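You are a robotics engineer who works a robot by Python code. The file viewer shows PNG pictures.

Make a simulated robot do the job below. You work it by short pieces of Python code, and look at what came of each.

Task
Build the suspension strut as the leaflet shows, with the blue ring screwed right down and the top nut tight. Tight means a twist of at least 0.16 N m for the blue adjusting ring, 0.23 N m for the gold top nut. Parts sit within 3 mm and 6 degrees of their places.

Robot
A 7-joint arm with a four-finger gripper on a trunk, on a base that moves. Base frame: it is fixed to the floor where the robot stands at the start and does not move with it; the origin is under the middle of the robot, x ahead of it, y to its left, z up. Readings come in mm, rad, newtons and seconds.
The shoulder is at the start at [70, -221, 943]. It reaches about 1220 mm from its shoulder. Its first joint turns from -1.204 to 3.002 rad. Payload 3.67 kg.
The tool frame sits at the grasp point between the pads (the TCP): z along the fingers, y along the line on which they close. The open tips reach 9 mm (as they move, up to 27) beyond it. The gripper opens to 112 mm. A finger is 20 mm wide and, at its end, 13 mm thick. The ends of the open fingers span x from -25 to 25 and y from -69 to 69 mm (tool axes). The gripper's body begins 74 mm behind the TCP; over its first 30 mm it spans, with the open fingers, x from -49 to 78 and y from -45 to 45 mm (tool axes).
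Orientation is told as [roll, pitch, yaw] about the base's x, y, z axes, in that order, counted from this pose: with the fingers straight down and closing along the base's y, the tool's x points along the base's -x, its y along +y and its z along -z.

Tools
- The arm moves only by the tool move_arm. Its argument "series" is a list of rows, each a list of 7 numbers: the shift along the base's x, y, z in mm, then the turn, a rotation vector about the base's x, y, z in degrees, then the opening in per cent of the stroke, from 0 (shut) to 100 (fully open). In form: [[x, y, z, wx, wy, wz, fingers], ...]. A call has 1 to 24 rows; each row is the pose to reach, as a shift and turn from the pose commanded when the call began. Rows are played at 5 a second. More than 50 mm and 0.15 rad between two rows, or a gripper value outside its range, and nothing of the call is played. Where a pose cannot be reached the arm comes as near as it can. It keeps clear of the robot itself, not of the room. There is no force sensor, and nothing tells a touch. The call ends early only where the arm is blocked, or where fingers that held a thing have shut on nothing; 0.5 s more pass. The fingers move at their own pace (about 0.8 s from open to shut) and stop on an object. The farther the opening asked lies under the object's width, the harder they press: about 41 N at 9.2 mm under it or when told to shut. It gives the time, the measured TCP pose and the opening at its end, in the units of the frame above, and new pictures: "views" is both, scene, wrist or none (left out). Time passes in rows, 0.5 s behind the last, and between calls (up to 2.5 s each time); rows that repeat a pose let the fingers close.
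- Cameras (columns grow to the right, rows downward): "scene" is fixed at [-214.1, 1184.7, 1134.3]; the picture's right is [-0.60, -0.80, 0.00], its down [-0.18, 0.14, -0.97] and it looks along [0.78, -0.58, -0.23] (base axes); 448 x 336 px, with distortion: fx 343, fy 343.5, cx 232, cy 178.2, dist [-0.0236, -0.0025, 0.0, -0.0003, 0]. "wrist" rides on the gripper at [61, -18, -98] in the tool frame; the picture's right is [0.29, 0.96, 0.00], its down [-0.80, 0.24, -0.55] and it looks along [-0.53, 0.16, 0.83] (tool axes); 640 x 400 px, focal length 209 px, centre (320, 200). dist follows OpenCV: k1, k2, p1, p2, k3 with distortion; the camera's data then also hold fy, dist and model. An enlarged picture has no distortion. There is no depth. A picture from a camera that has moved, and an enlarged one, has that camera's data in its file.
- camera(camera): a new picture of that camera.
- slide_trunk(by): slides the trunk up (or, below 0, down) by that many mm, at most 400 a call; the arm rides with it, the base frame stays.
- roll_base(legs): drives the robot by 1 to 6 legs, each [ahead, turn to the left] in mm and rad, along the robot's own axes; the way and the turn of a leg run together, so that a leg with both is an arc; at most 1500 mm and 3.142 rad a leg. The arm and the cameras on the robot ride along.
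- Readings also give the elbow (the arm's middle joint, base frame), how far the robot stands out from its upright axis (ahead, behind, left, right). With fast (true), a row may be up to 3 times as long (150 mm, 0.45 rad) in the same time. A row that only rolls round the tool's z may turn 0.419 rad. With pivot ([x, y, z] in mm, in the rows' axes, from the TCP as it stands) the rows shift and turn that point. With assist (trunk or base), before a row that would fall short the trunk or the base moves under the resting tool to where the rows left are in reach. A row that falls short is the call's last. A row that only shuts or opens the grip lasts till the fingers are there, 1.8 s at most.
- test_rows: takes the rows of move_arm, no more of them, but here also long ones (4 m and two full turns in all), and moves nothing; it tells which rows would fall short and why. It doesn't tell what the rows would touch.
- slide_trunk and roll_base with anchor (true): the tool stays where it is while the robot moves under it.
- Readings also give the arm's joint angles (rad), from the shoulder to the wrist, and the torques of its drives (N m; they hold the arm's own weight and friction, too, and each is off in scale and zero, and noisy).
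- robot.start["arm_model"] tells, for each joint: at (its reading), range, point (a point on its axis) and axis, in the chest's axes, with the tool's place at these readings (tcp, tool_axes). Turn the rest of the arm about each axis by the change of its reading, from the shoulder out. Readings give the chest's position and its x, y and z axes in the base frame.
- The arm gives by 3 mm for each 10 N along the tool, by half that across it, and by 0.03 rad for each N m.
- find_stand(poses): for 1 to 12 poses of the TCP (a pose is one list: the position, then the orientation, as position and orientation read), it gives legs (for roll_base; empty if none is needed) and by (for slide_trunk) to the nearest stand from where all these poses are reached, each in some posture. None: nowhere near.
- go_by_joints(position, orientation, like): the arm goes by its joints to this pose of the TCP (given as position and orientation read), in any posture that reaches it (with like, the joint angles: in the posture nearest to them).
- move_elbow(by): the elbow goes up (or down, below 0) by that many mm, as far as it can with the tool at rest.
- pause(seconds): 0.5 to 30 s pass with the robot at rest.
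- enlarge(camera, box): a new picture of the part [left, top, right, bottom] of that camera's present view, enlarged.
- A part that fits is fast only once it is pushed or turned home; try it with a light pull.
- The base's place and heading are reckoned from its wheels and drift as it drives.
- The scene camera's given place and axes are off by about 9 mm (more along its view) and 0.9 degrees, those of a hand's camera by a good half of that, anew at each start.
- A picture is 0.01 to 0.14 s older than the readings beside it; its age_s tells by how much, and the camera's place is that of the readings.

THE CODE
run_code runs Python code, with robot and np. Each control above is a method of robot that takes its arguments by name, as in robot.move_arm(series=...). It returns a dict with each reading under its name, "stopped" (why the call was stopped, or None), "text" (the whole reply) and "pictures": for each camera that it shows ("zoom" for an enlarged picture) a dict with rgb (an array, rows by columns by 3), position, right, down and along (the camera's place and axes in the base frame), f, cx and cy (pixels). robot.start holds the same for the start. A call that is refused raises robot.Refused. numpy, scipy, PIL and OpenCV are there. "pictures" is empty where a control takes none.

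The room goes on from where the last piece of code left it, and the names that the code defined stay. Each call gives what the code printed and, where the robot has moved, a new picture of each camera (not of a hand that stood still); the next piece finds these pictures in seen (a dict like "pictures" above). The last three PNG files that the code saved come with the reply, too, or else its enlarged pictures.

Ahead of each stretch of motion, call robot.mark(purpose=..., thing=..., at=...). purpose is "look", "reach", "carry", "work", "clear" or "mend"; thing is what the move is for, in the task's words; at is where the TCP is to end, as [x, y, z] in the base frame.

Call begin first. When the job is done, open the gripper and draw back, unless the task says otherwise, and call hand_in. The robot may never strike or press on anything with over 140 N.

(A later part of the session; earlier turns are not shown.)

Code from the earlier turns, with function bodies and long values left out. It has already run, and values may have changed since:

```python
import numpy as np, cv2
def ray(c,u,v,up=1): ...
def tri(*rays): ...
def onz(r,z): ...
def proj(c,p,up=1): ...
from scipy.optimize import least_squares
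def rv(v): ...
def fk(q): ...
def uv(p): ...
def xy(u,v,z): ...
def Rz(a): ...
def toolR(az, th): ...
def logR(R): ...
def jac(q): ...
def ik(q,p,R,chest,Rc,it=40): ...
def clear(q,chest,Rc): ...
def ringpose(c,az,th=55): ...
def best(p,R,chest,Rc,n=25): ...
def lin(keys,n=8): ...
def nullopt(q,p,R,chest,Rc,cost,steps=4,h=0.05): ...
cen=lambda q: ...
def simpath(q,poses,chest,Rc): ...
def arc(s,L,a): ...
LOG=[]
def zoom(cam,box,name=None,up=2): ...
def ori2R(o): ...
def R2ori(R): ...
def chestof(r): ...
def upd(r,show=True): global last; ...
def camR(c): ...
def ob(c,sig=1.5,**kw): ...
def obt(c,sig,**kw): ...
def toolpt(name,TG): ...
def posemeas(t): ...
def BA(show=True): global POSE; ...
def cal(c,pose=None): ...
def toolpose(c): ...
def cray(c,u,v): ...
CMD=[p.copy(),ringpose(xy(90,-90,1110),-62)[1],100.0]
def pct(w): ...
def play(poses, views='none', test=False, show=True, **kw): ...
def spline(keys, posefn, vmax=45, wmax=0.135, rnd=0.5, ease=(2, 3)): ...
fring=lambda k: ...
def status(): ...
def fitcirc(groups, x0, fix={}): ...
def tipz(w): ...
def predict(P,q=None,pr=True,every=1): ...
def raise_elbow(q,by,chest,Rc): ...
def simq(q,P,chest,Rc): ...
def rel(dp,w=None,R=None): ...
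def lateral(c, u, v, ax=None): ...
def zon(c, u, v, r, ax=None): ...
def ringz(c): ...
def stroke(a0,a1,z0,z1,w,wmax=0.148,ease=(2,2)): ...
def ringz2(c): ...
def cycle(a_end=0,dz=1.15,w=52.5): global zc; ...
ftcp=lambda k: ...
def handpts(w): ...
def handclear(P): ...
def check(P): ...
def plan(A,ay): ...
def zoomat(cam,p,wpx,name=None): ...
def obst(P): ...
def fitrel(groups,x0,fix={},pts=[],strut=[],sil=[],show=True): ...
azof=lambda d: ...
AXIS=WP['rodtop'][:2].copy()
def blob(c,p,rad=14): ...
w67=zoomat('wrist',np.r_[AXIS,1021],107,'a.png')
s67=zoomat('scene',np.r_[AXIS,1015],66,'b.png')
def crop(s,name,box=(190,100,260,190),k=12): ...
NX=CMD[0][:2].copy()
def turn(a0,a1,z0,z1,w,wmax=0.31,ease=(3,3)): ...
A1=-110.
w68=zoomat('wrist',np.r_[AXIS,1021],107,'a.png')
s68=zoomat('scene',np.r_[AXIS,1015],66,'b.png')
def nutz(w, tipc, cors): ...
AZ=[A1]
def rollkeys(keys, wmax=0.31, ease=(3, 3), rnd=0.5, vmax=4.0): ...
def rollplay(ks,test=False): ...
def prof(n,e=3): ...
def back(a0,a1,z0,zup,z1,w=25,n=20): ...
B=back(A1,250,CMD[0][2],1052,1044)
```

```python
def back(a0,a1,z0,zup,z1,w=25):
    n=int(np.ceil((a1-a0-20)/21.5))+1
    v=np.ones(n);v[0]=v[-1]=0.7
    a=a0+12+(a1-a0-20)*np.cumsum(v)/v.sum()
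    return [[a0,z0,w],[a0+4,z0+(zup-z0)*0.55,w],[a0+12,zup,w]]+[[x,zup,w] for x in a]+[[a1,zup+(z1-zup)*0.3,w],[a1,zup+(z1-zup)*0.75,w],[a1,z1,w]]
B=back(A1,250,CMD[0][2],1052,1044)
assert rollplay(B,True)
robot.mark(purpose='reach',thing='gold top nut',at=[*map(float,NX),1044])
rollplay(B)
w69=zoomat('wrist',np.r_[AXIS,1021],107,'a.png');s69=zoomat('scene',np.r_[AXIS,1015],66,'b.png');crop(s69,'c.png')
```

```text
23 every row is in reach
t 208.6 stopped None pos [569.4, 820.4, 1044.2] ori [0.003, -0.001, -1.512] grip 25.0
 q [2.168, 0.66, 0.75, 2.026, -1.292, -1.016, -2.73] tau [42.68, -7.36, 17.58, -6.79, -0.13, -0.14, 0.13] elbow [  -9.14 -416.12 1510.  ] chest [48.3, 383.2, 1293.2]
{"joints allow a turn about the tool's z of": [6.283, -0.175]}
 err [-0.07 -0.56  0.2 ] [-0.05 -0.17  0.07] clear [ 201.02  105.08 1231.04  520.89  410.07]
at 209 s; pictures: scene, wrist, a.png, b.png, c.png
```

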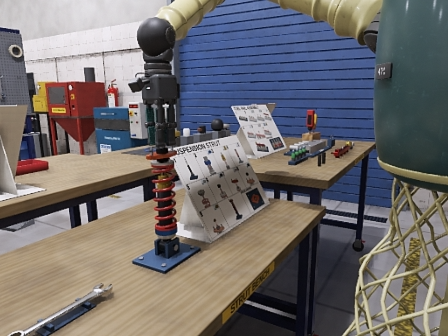

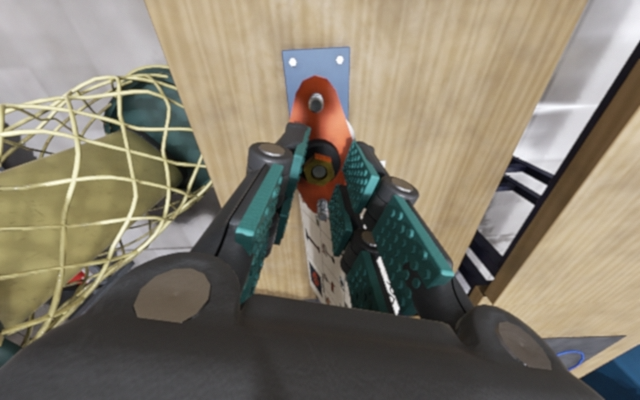

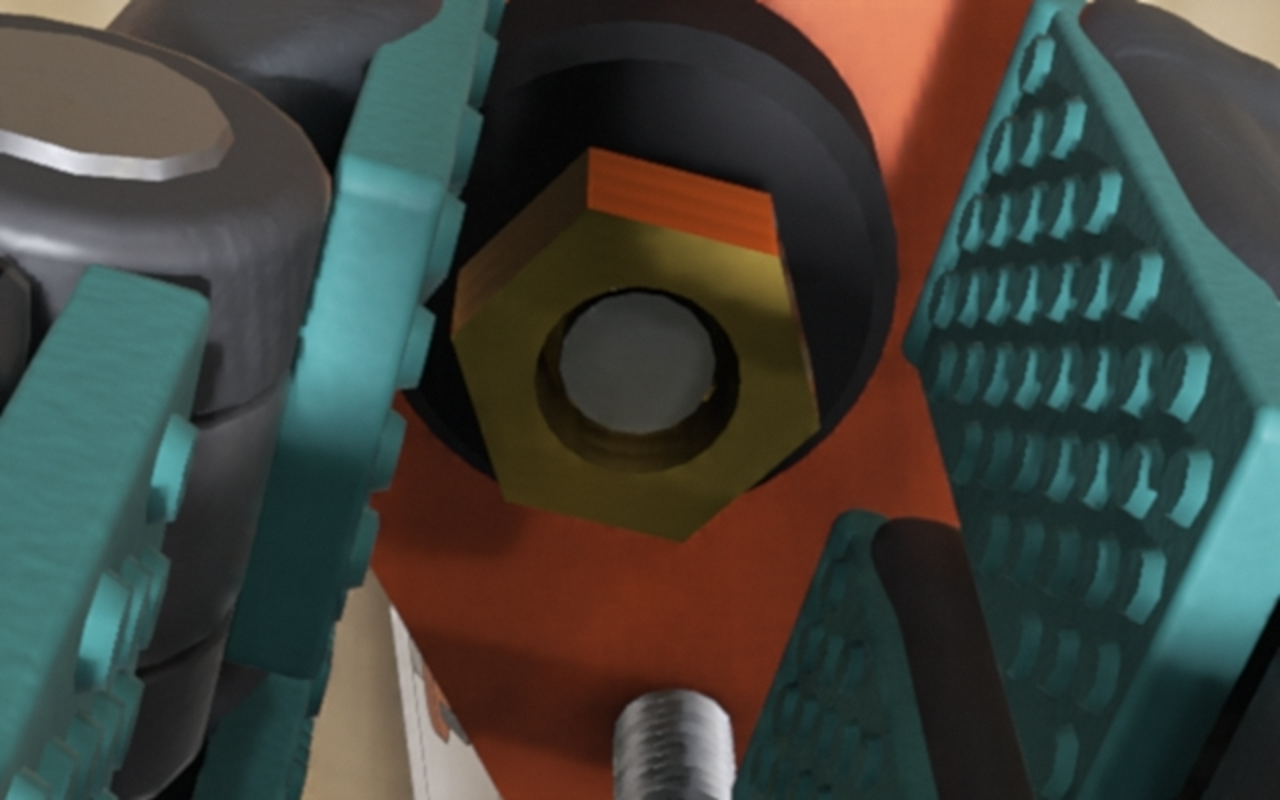

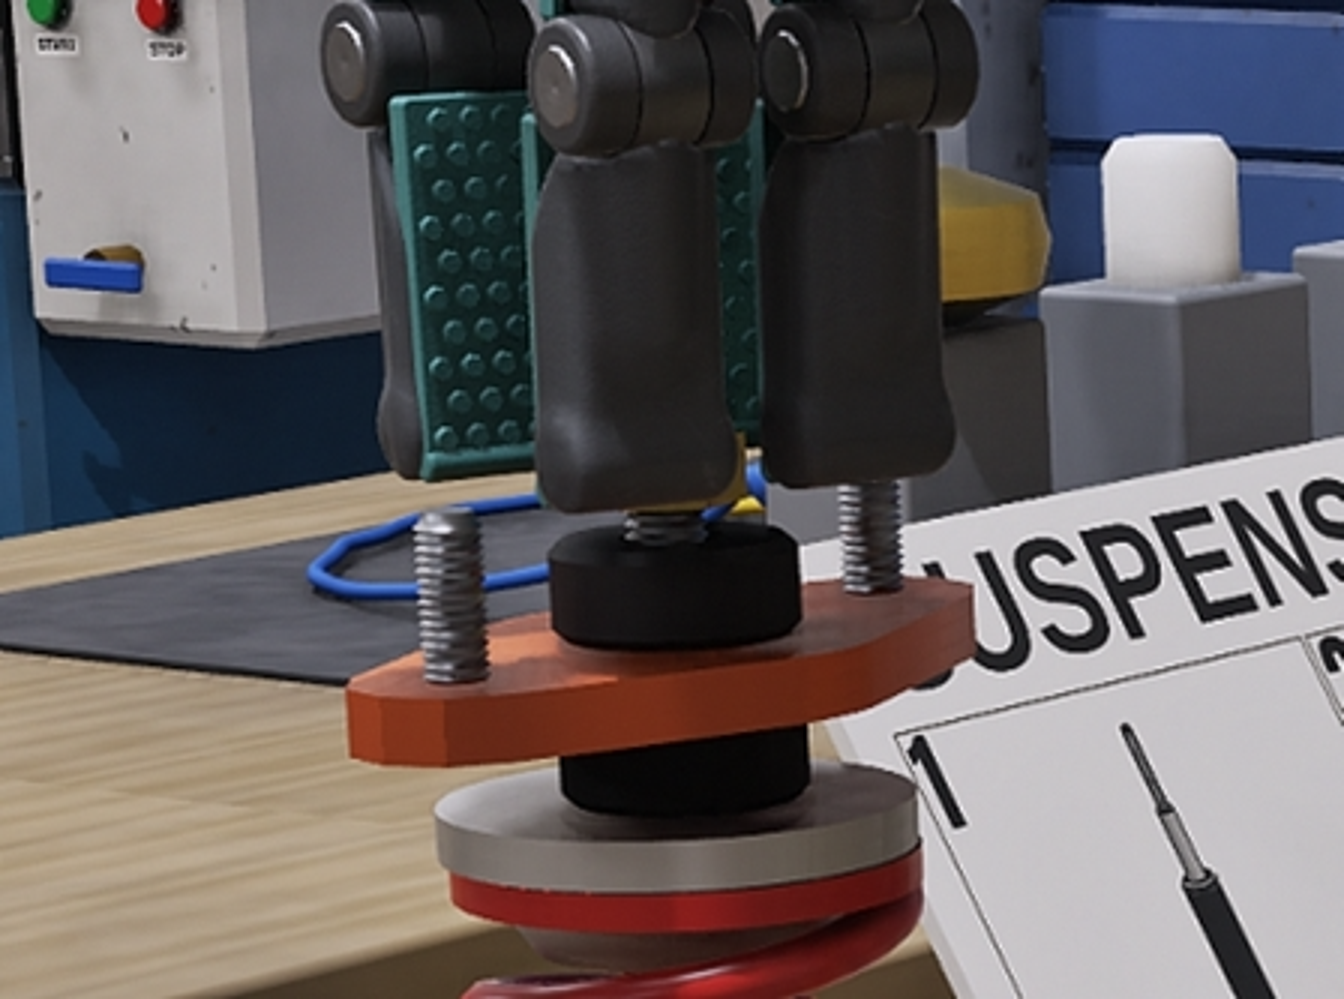

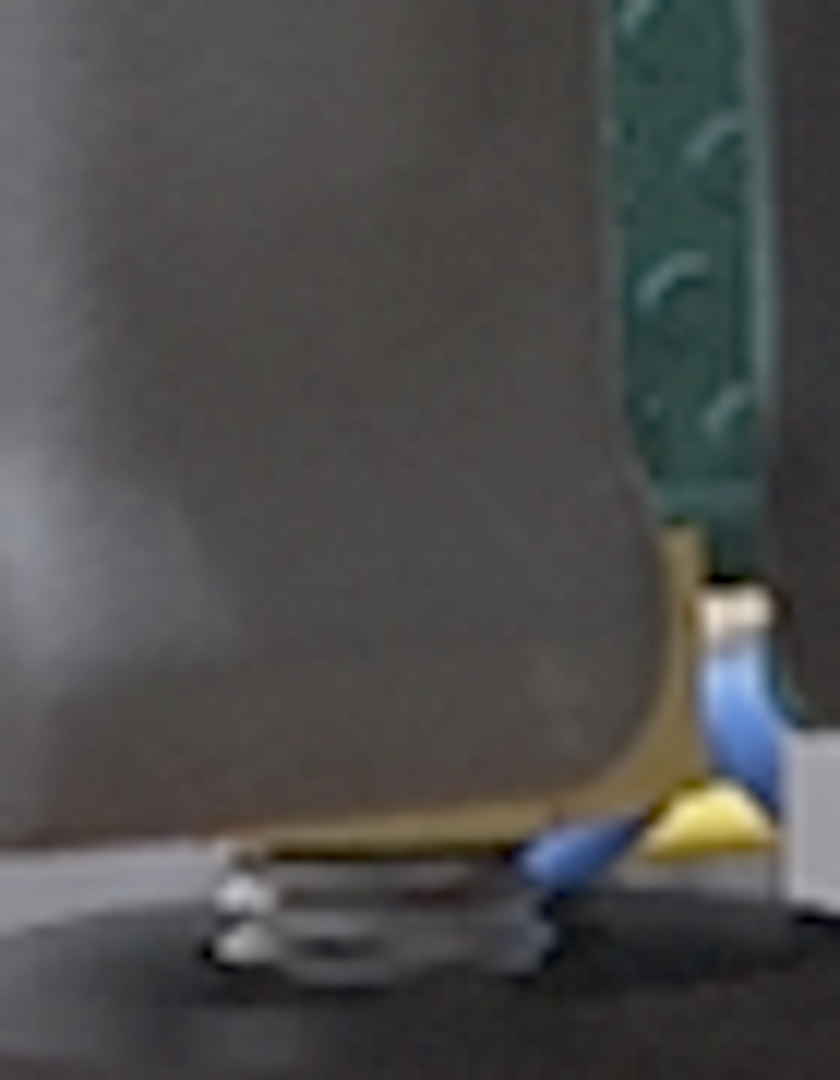

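```python
nutz(w69,(638,363),[(588,209),(780,257),(819,428),(684,543),(503,499),(452,339)])
def stroke(a0,a1,z0,z1,w,n=22):
    s=prof(n)
    return [[a0,z0,w]]+[[a0+(a1-a0)*t,z0+(z1-z0)*t,w] for t in s]
S=stroke(250,-110,CMD[0][2],CMD[0][2]-2.3,8)
assert rollplay(S,True)
robot.mark(purpose='work',thing='gold top nut',at=[*map(float,NX),float(S[-1][1])])
rollplay(S)
w70=zoomat('wrist',np.r_[AXIS,1021],107,'a.png');s70=zoomat('scene',np.r_[AXIS,1015],66,'b.png');crop(s70,'c.png')
```

```text
ztop [1023.28    9.8 ] [-0.03  0.06 -0.05 -0.01  0.04 -0.03 -0.02] az [np.float64(41.0), np.float64(40.7), np.float64(40.7), np.float64(40.8), np.float64(39.8), np.float64(41.7)] T-axis [-0.98  0.25] tip in tool [ 1.45 -0.64 23.47]
23 every row is in reach
t 213.8 stopped None pos [570.3, 821.4, 1042.5] ori [0.0, 0.005, -1.521] grip 13.8
 q [2.48, -0.222, -0.052, 2.028, 0.463, -0.485, 2.152] tau [39.23, 6.13, -3.68, -8.67, -0.41, -0.55, 0.01] elbow [-243.32  -77.8  1672.5 ] chest [47.8, 383.7, 1293.4]
{"joints allow a turn about the tool's z of": [0.175, -6.283]}
 err [0.83 0.44 0.8 ] [ 0.29  0.02 -0.45] clear [ 199.72  102.66 1230.54  522.61  407.66]
at 214 s; pictures: scene, wrist, a.png, b.png, c.png
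```

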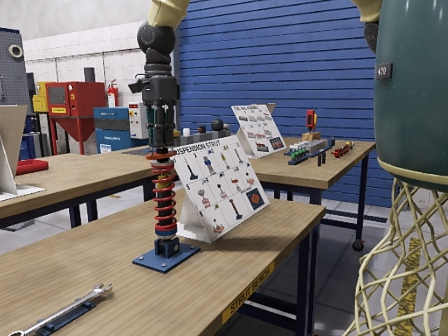

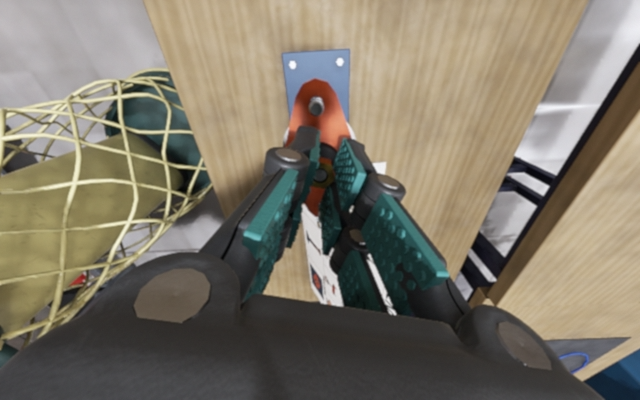

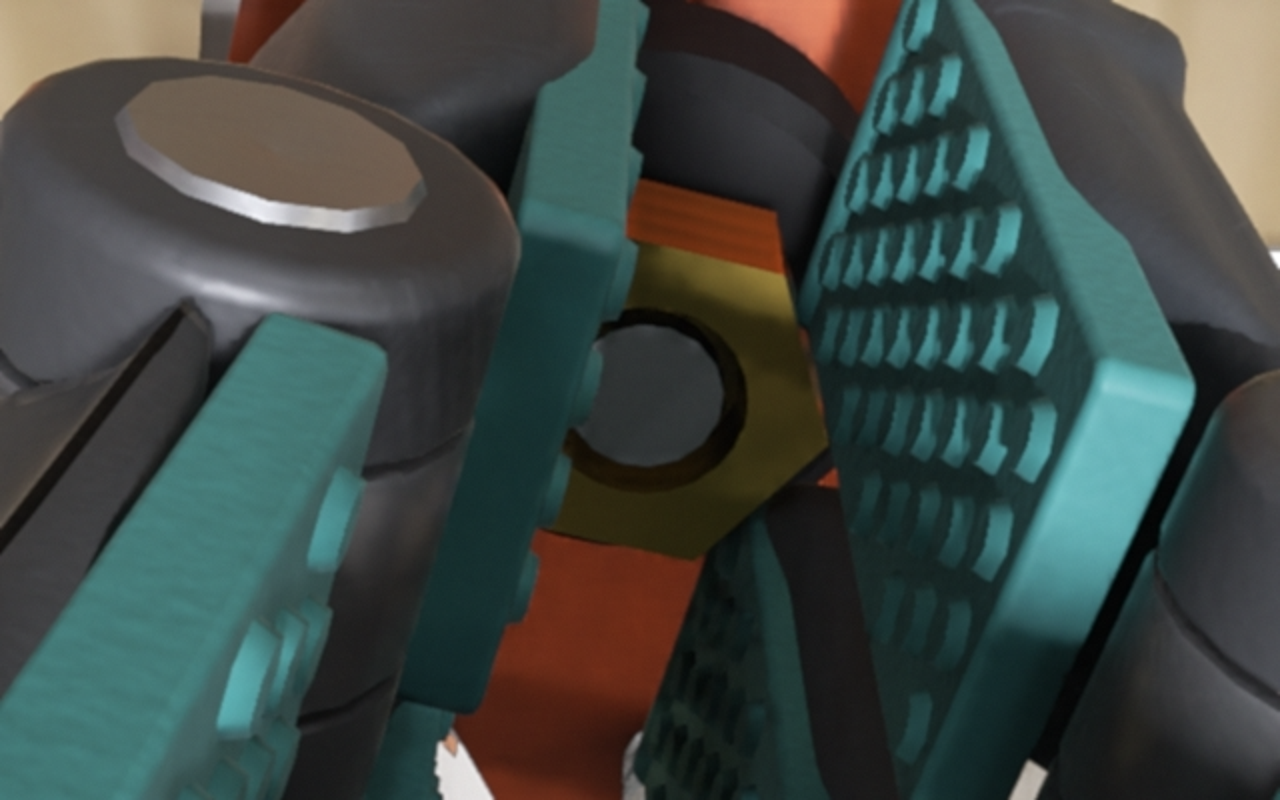

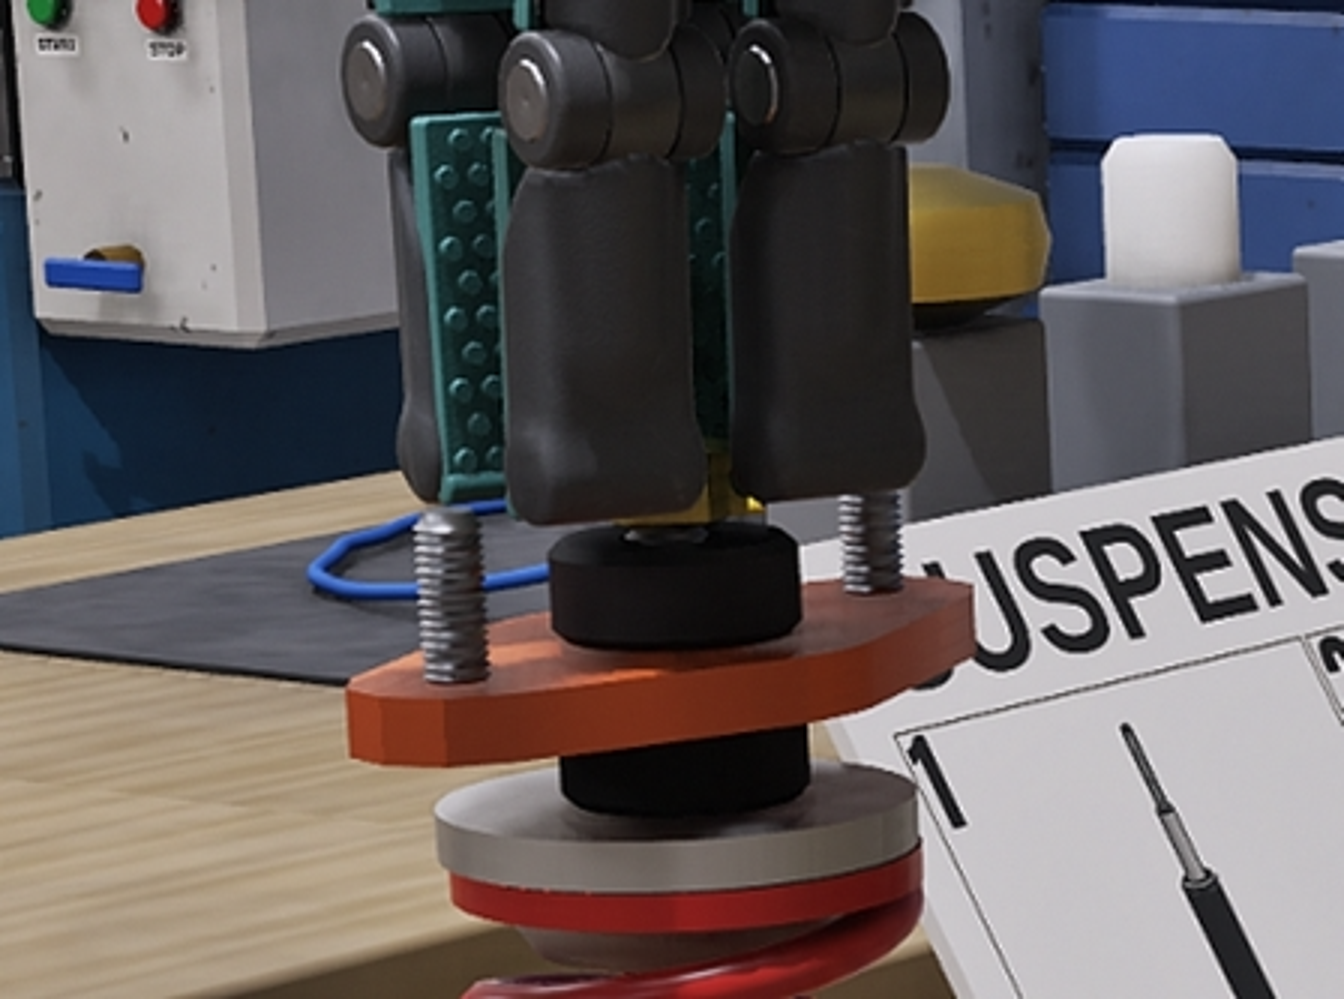

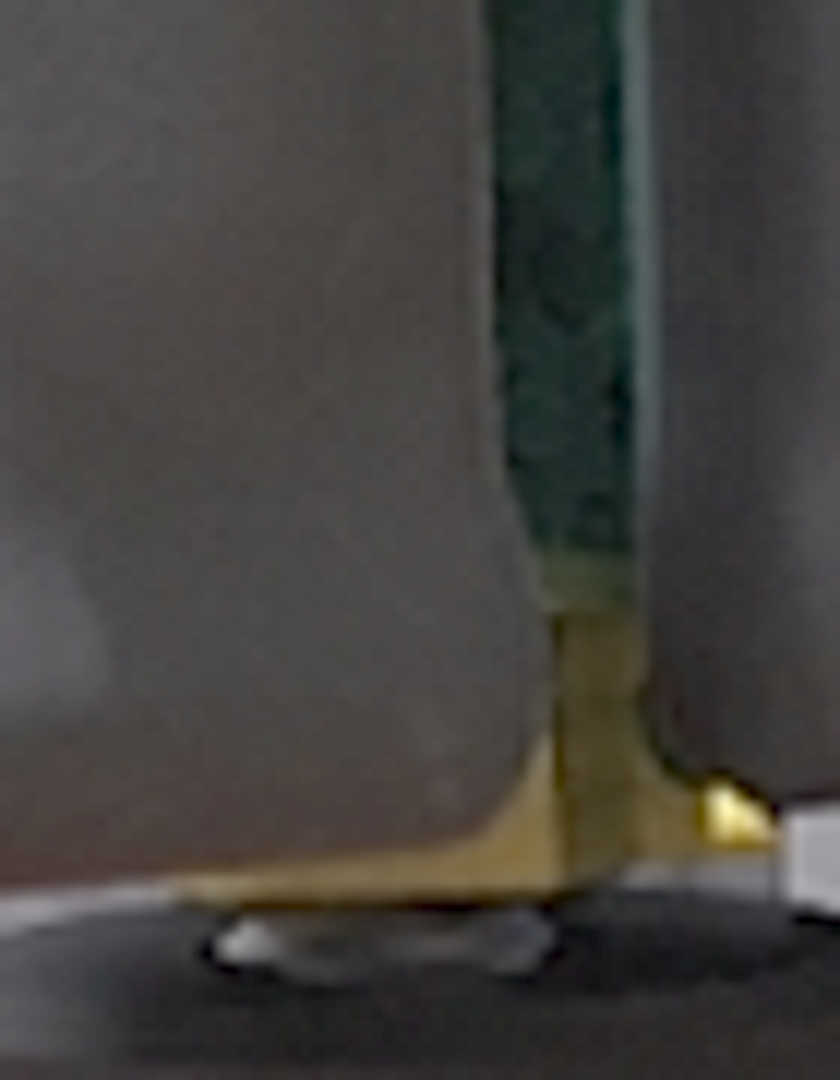

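```python
nutz(w70,(645,395),[(784,274),(828,444),(697,560)])
print('top',zon(s70,709,454,9.8),'bot',zon(s70,711,522,9.8))
B=back(-110,250,CMD[0][2],1050.5,1042.7)
assert rollplay(B,True)
robot.mark(purpose='reach',thing='gold top nut',at=[*map(float,NX),1042.7])
rollplay(B)
w71=zoomat('wrist',np.r_[AXIS,1021],107)
S=stroke(250,-110,CMD[0][2],CMD[0][2]-1.5,8)
assert rollplay(S,True)
robot.mark(purpose='work',thing='gold top nut',at=[*map(float,NX),float(S[-1][1])])
rollplay(S)
w72=zoomat('wrist',np.r_[AXIS,1021],107,'a.png');s72=zoomat('scene',np.r_[AXIS,1015],66,'b.png');crop(s72,'c.png',(190,120,260,210))
```

```text
ztop [1021.72    9.88] [0.04 0.01 0.01 0.06] az [np.float64(41.4), np.float64(41.2), np.float64(42.4)] T-axis [ 0.48 -0.25] tip in tool [-0.14  0.2  21.93]
top 1021.74 bot 1013.56
23 every row is in reach
t 219.1 stopped None pos [570.8, 821.6, 1042.5] ori [0.003, 0.001, -1.513] grip 24.7
 q [2.155, 0.667, 0.764, 2.026, -1.304, -1.025, -2.721] tau [43.71, -6.39, 17.79, -6.2, -0.11, -0.11, 0.06] elbow [  -5.92 -415.98 1506.1 ] chest [48.0, 383.1, 1292.2]
{"joints allow a turn about the tool's z of": [6.283, -0.175]}
 err [ 1.33  0.64 -0.2 ] [ 0.07 -0.17  0.01] clear [ 199.28  102.09 1230.54  519.7   407.09]
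23 every row is in reach
t 224.4 stopped None pos [569.5, 820.8, 1040.4] ori [0.001, -0.002, -1.516] grip 13.5
 q [2.477, -0.202, -0.035, 2.025, 0.394, -0.482, 2.21] tau [43.75, 5.71, -3.13, -12.15, -0.22, 0.22, 0.13] elbow [-238.84  -83.32 1672.1 ] chest [47.7, 383.1, 1292.4]
{"joints allow a turn about the tool's z of": [0.349, -6.283]}
 err [ 0.03 -0.16 -0.8 ] [-0.11 -0.06 -0.16] clear [ 198.03   99.74 1230.22  521.67  404.74]
at 224 s; pictures: scene, wrist, a.png, b.png, c.png
```

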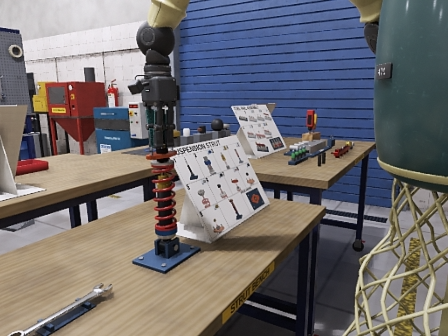

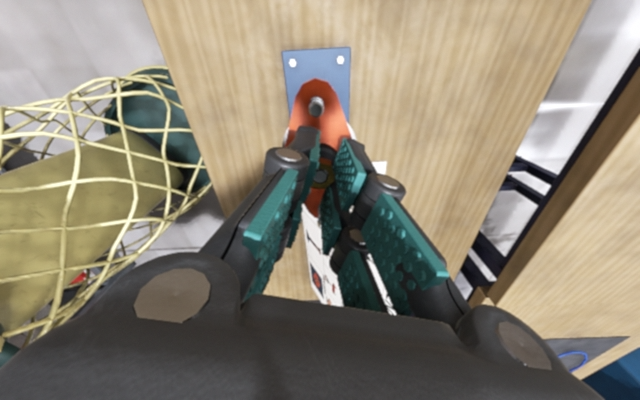

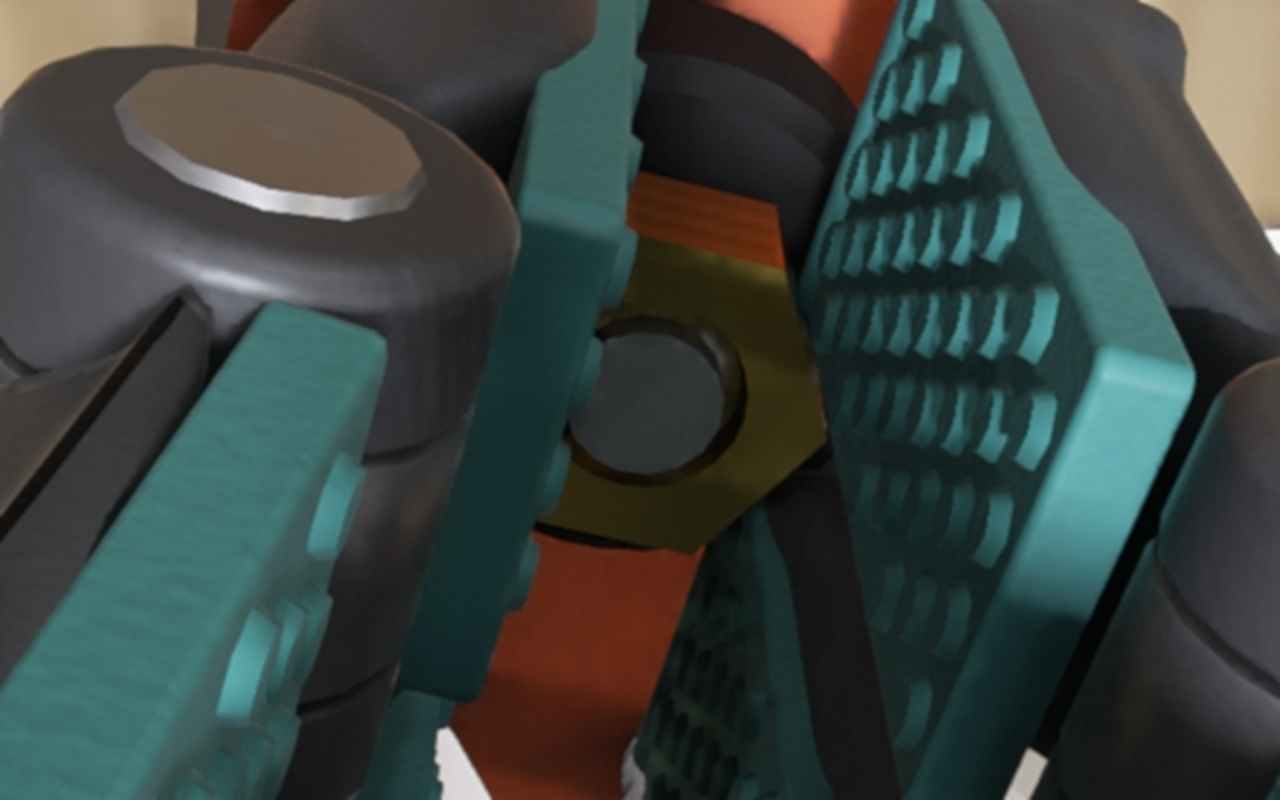

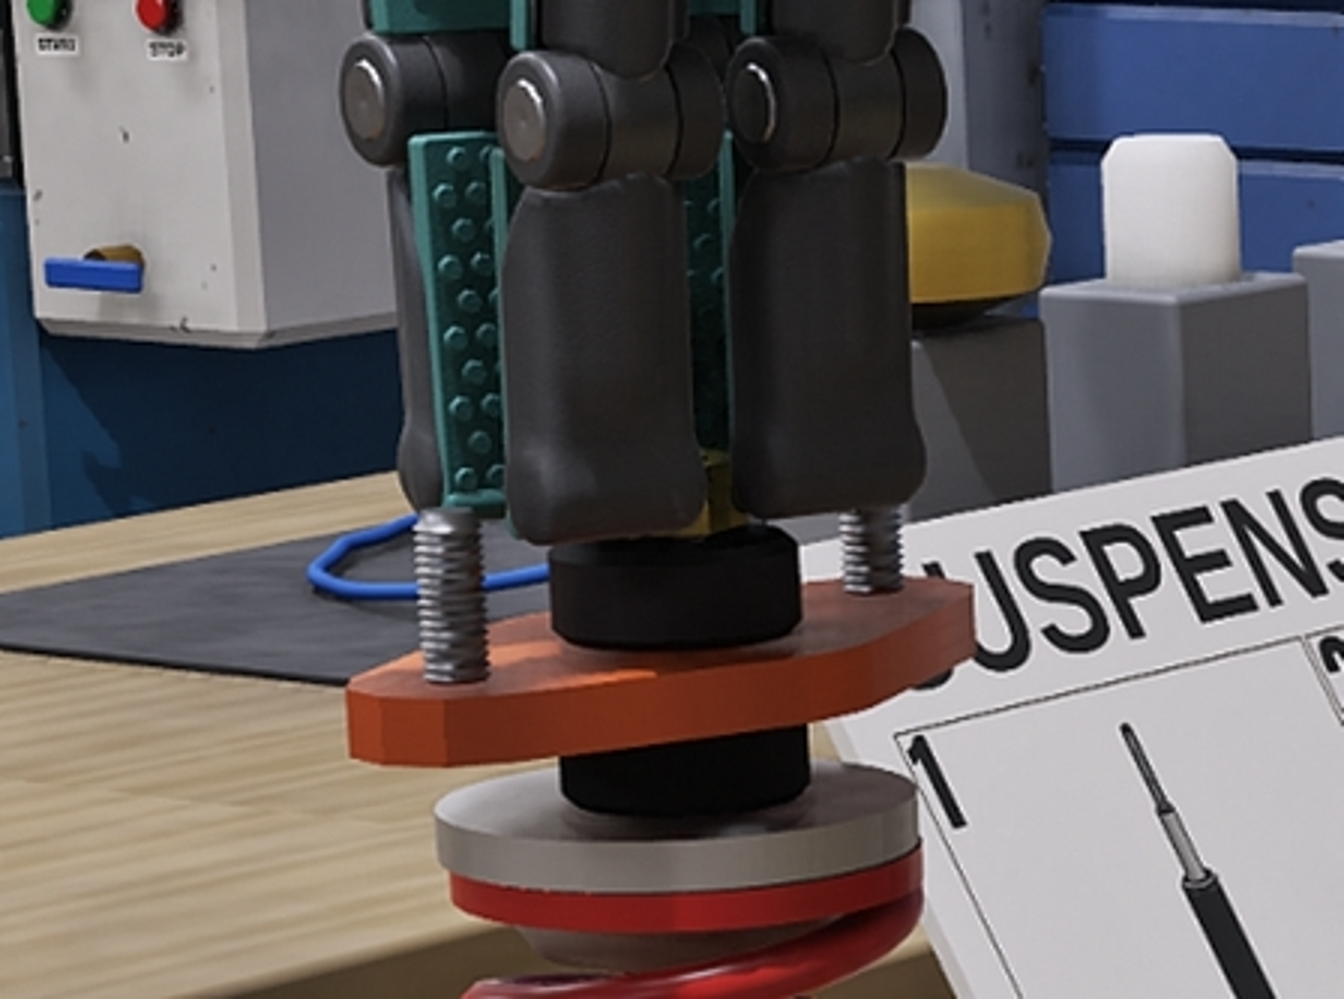

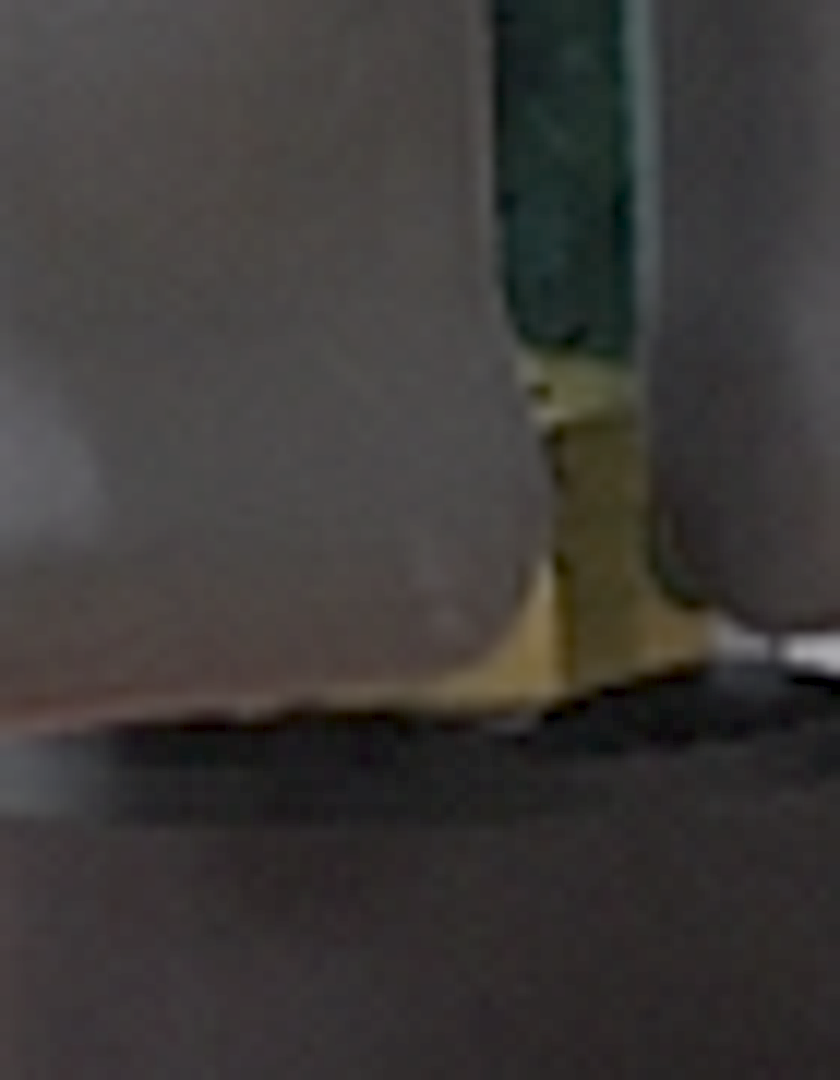

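```python
nutz(w72,(645,404),[(785,269),(827,438),(696,554)])
print('top',zon(s72,709,466,9.8),'bot',zon(s72,711,534,9.8))
B=back(-110,250,CMD[0][2],1049.5,1041.2)
assert rollplay(B,True)
robot.mark(purpose='reach',thing='gold top nut',at=[*map(float,NX),1041.2])
rollplay(B)
w73=zoomat('wrist',np.r_[AXIS,1021],107)
S=stroke(250,41,CMD[0][2],CMD[0][2]-0.87,6,n=15)
assert rollplay(S,True)
robot.mark(purpose='work',thing='gold top nut',at=[*map(float,NX),1040.0])
rollplay(S)
w74=zoomat('wrist',np.r_[AXIS,1021],107,'a.png');s74=zoomat('scene',np.r_[AXIS,1015],66,'b.png');crop(s74,'c.png',(190,120,260,210))
```

```text
ztop [1020.02    9.85] [ 0.04 -0.05  0.04  0.03] az [np.float64(41.3), np.float64(41.3), np.float64(42.3)] T-axis [-0.2  -0.76] tip in tool [-0.02  0.14 19.3 ]
top 1020.3 bot 1012.12
23 every row is in reach
t 229.5 stopped None pos [568.9, 821.3, 1041.0] ori [0.002, 0.0, -1.51] grip 24.7
 q [2.145, 0.672, 0.775, 2.025, -1.311, -1.033, -2.721] tau [43.91, -6.79, 17.65, -5.98, -0.11, -0.15, 0.17] elbow [  -2.59 -419.38 1502.1 ] chest [47.7, 382.9, 1294.5]
{"joints allow a turn about the tool's z of": [6.283, -0.175]}
 err [-0.57  0.34 -0.2 ] [ 0.01 -0.11  0.18] clear [ 200.47  103.18 1230.75  521.35  408.18]
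16 every row is in reach
t 233.5 stopped None pos [568.9, 821.0, 1040.4] ori [0.003, 0.001, 1.12] grip 13.5
 q [2.41, 0.272, 0.311, 2.025, -0.784, -0.588, 0.583] tau [42.68, -2.88, 8.08, -9.42, -0.31, -0.35, 0.08] elbow [-103.81 -272.13 1645.8 ] chest [47.5, 383.0, 1294.3]
{"joints allow a turn about the tool's z of": [3.142, -3.84]}
 err [-0.57  0.04  0.07] [ 0.02  0.18 -0.13] clear [ 198.09  100.5  1230.5   523.22  405.5 ]
at 234 s; pictures: scene, wrist, a.png, b.png, c.png
```

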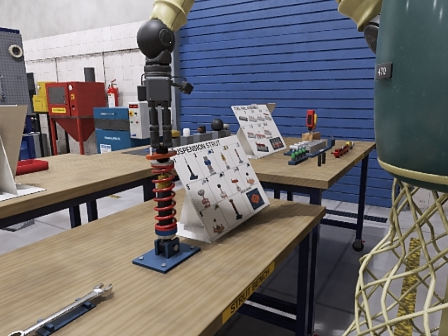

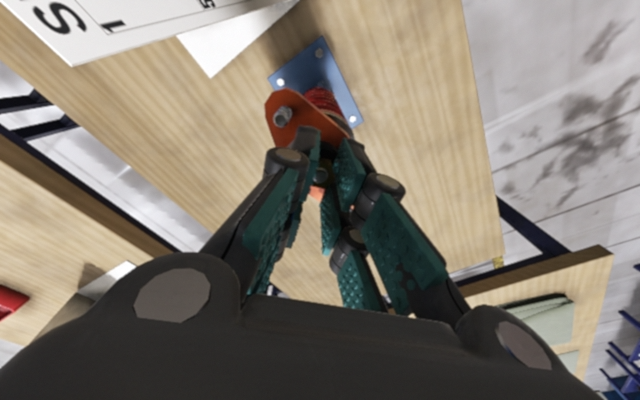

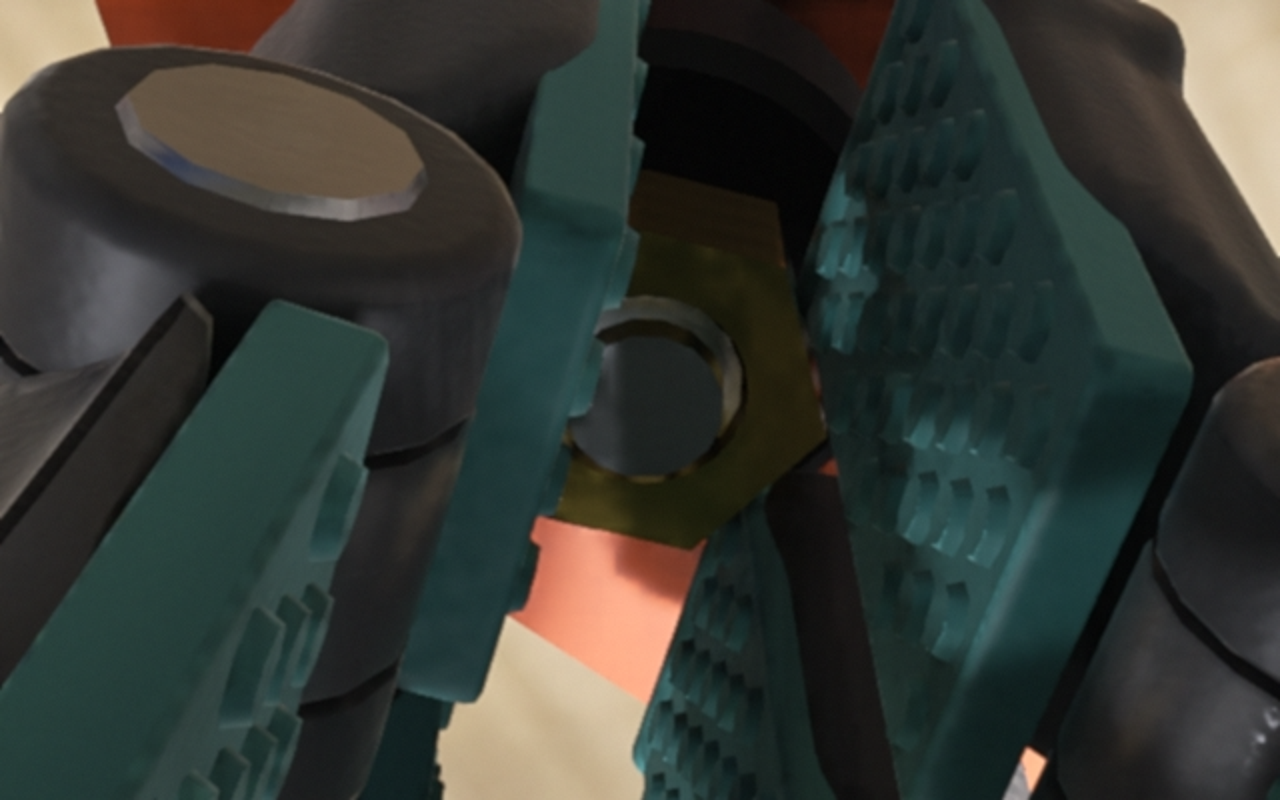

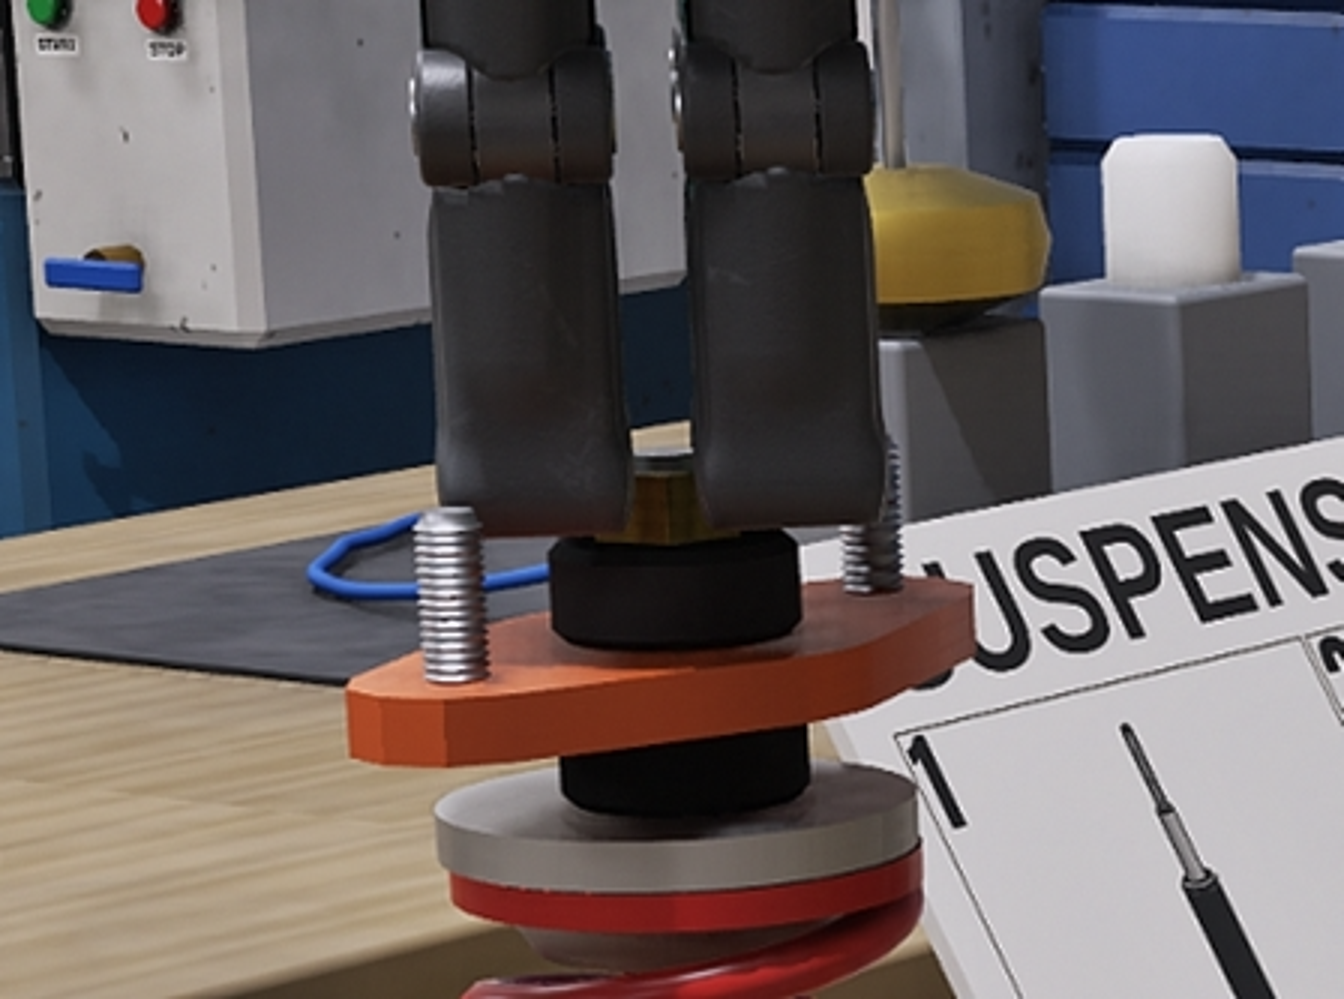

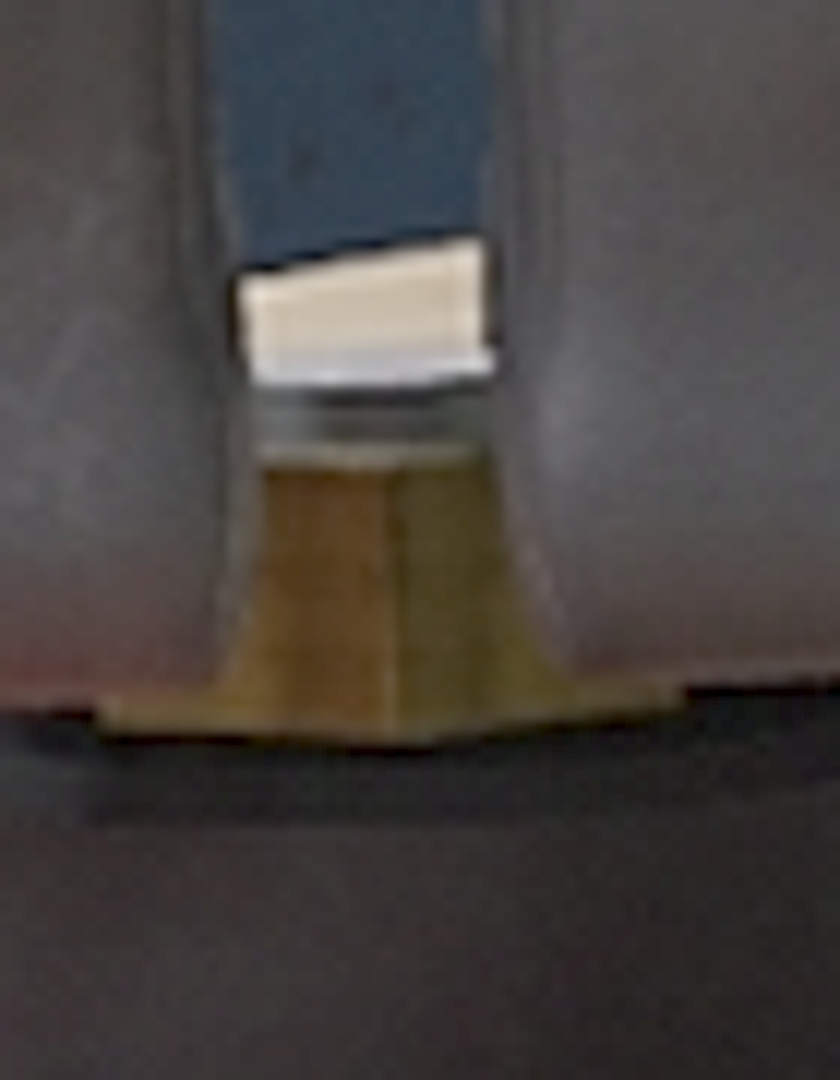

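```python
print('top',zon(s74,666,477,9.8),'bot',zon(s74,669,546,9.8))
S=[[41+(-19-41)*t,CMD[0][2]-0.25*t,0] for t in prof(8,2)]
assert rollplay(S,True)
rollplay(S)
w75=zoomat('wrist',np.r_[AXIS,1021],107,'a.png');s75=zoomat('scene',np.r_[AXIS,1015],66,'b.png');crop(s75,'c.png',(190,120,260,210))
```

```text
top 1019.37 bot 1011.06
8 every row is in reach
t 235.4 stopped None pos [568.8, 821.0, 1040.1] ori [0.003, 0.0, 0.071] grip 13.5
 q [2.459, 0.089, 0.169, 2.026, -0.387, -0.473, 1.302] tau [42.04, 0.12, 3.77, -8.61, -0.25, -0.72, 0.0] elbow [-151.52 -198.12 1670.2 ] chest [47.5, 384.2, 1292.9]
{"joints allow a turn about the tool's z of": [2.094, -4.887]}
 err [-0.67  0.04  0.02] [ 0.17  0.01 -0.23] clear [ 198.64  100.77 1229.32  522.5   405.77]
at 235 s; pictures: scene, wrist, a.png, b.png, c.png
```

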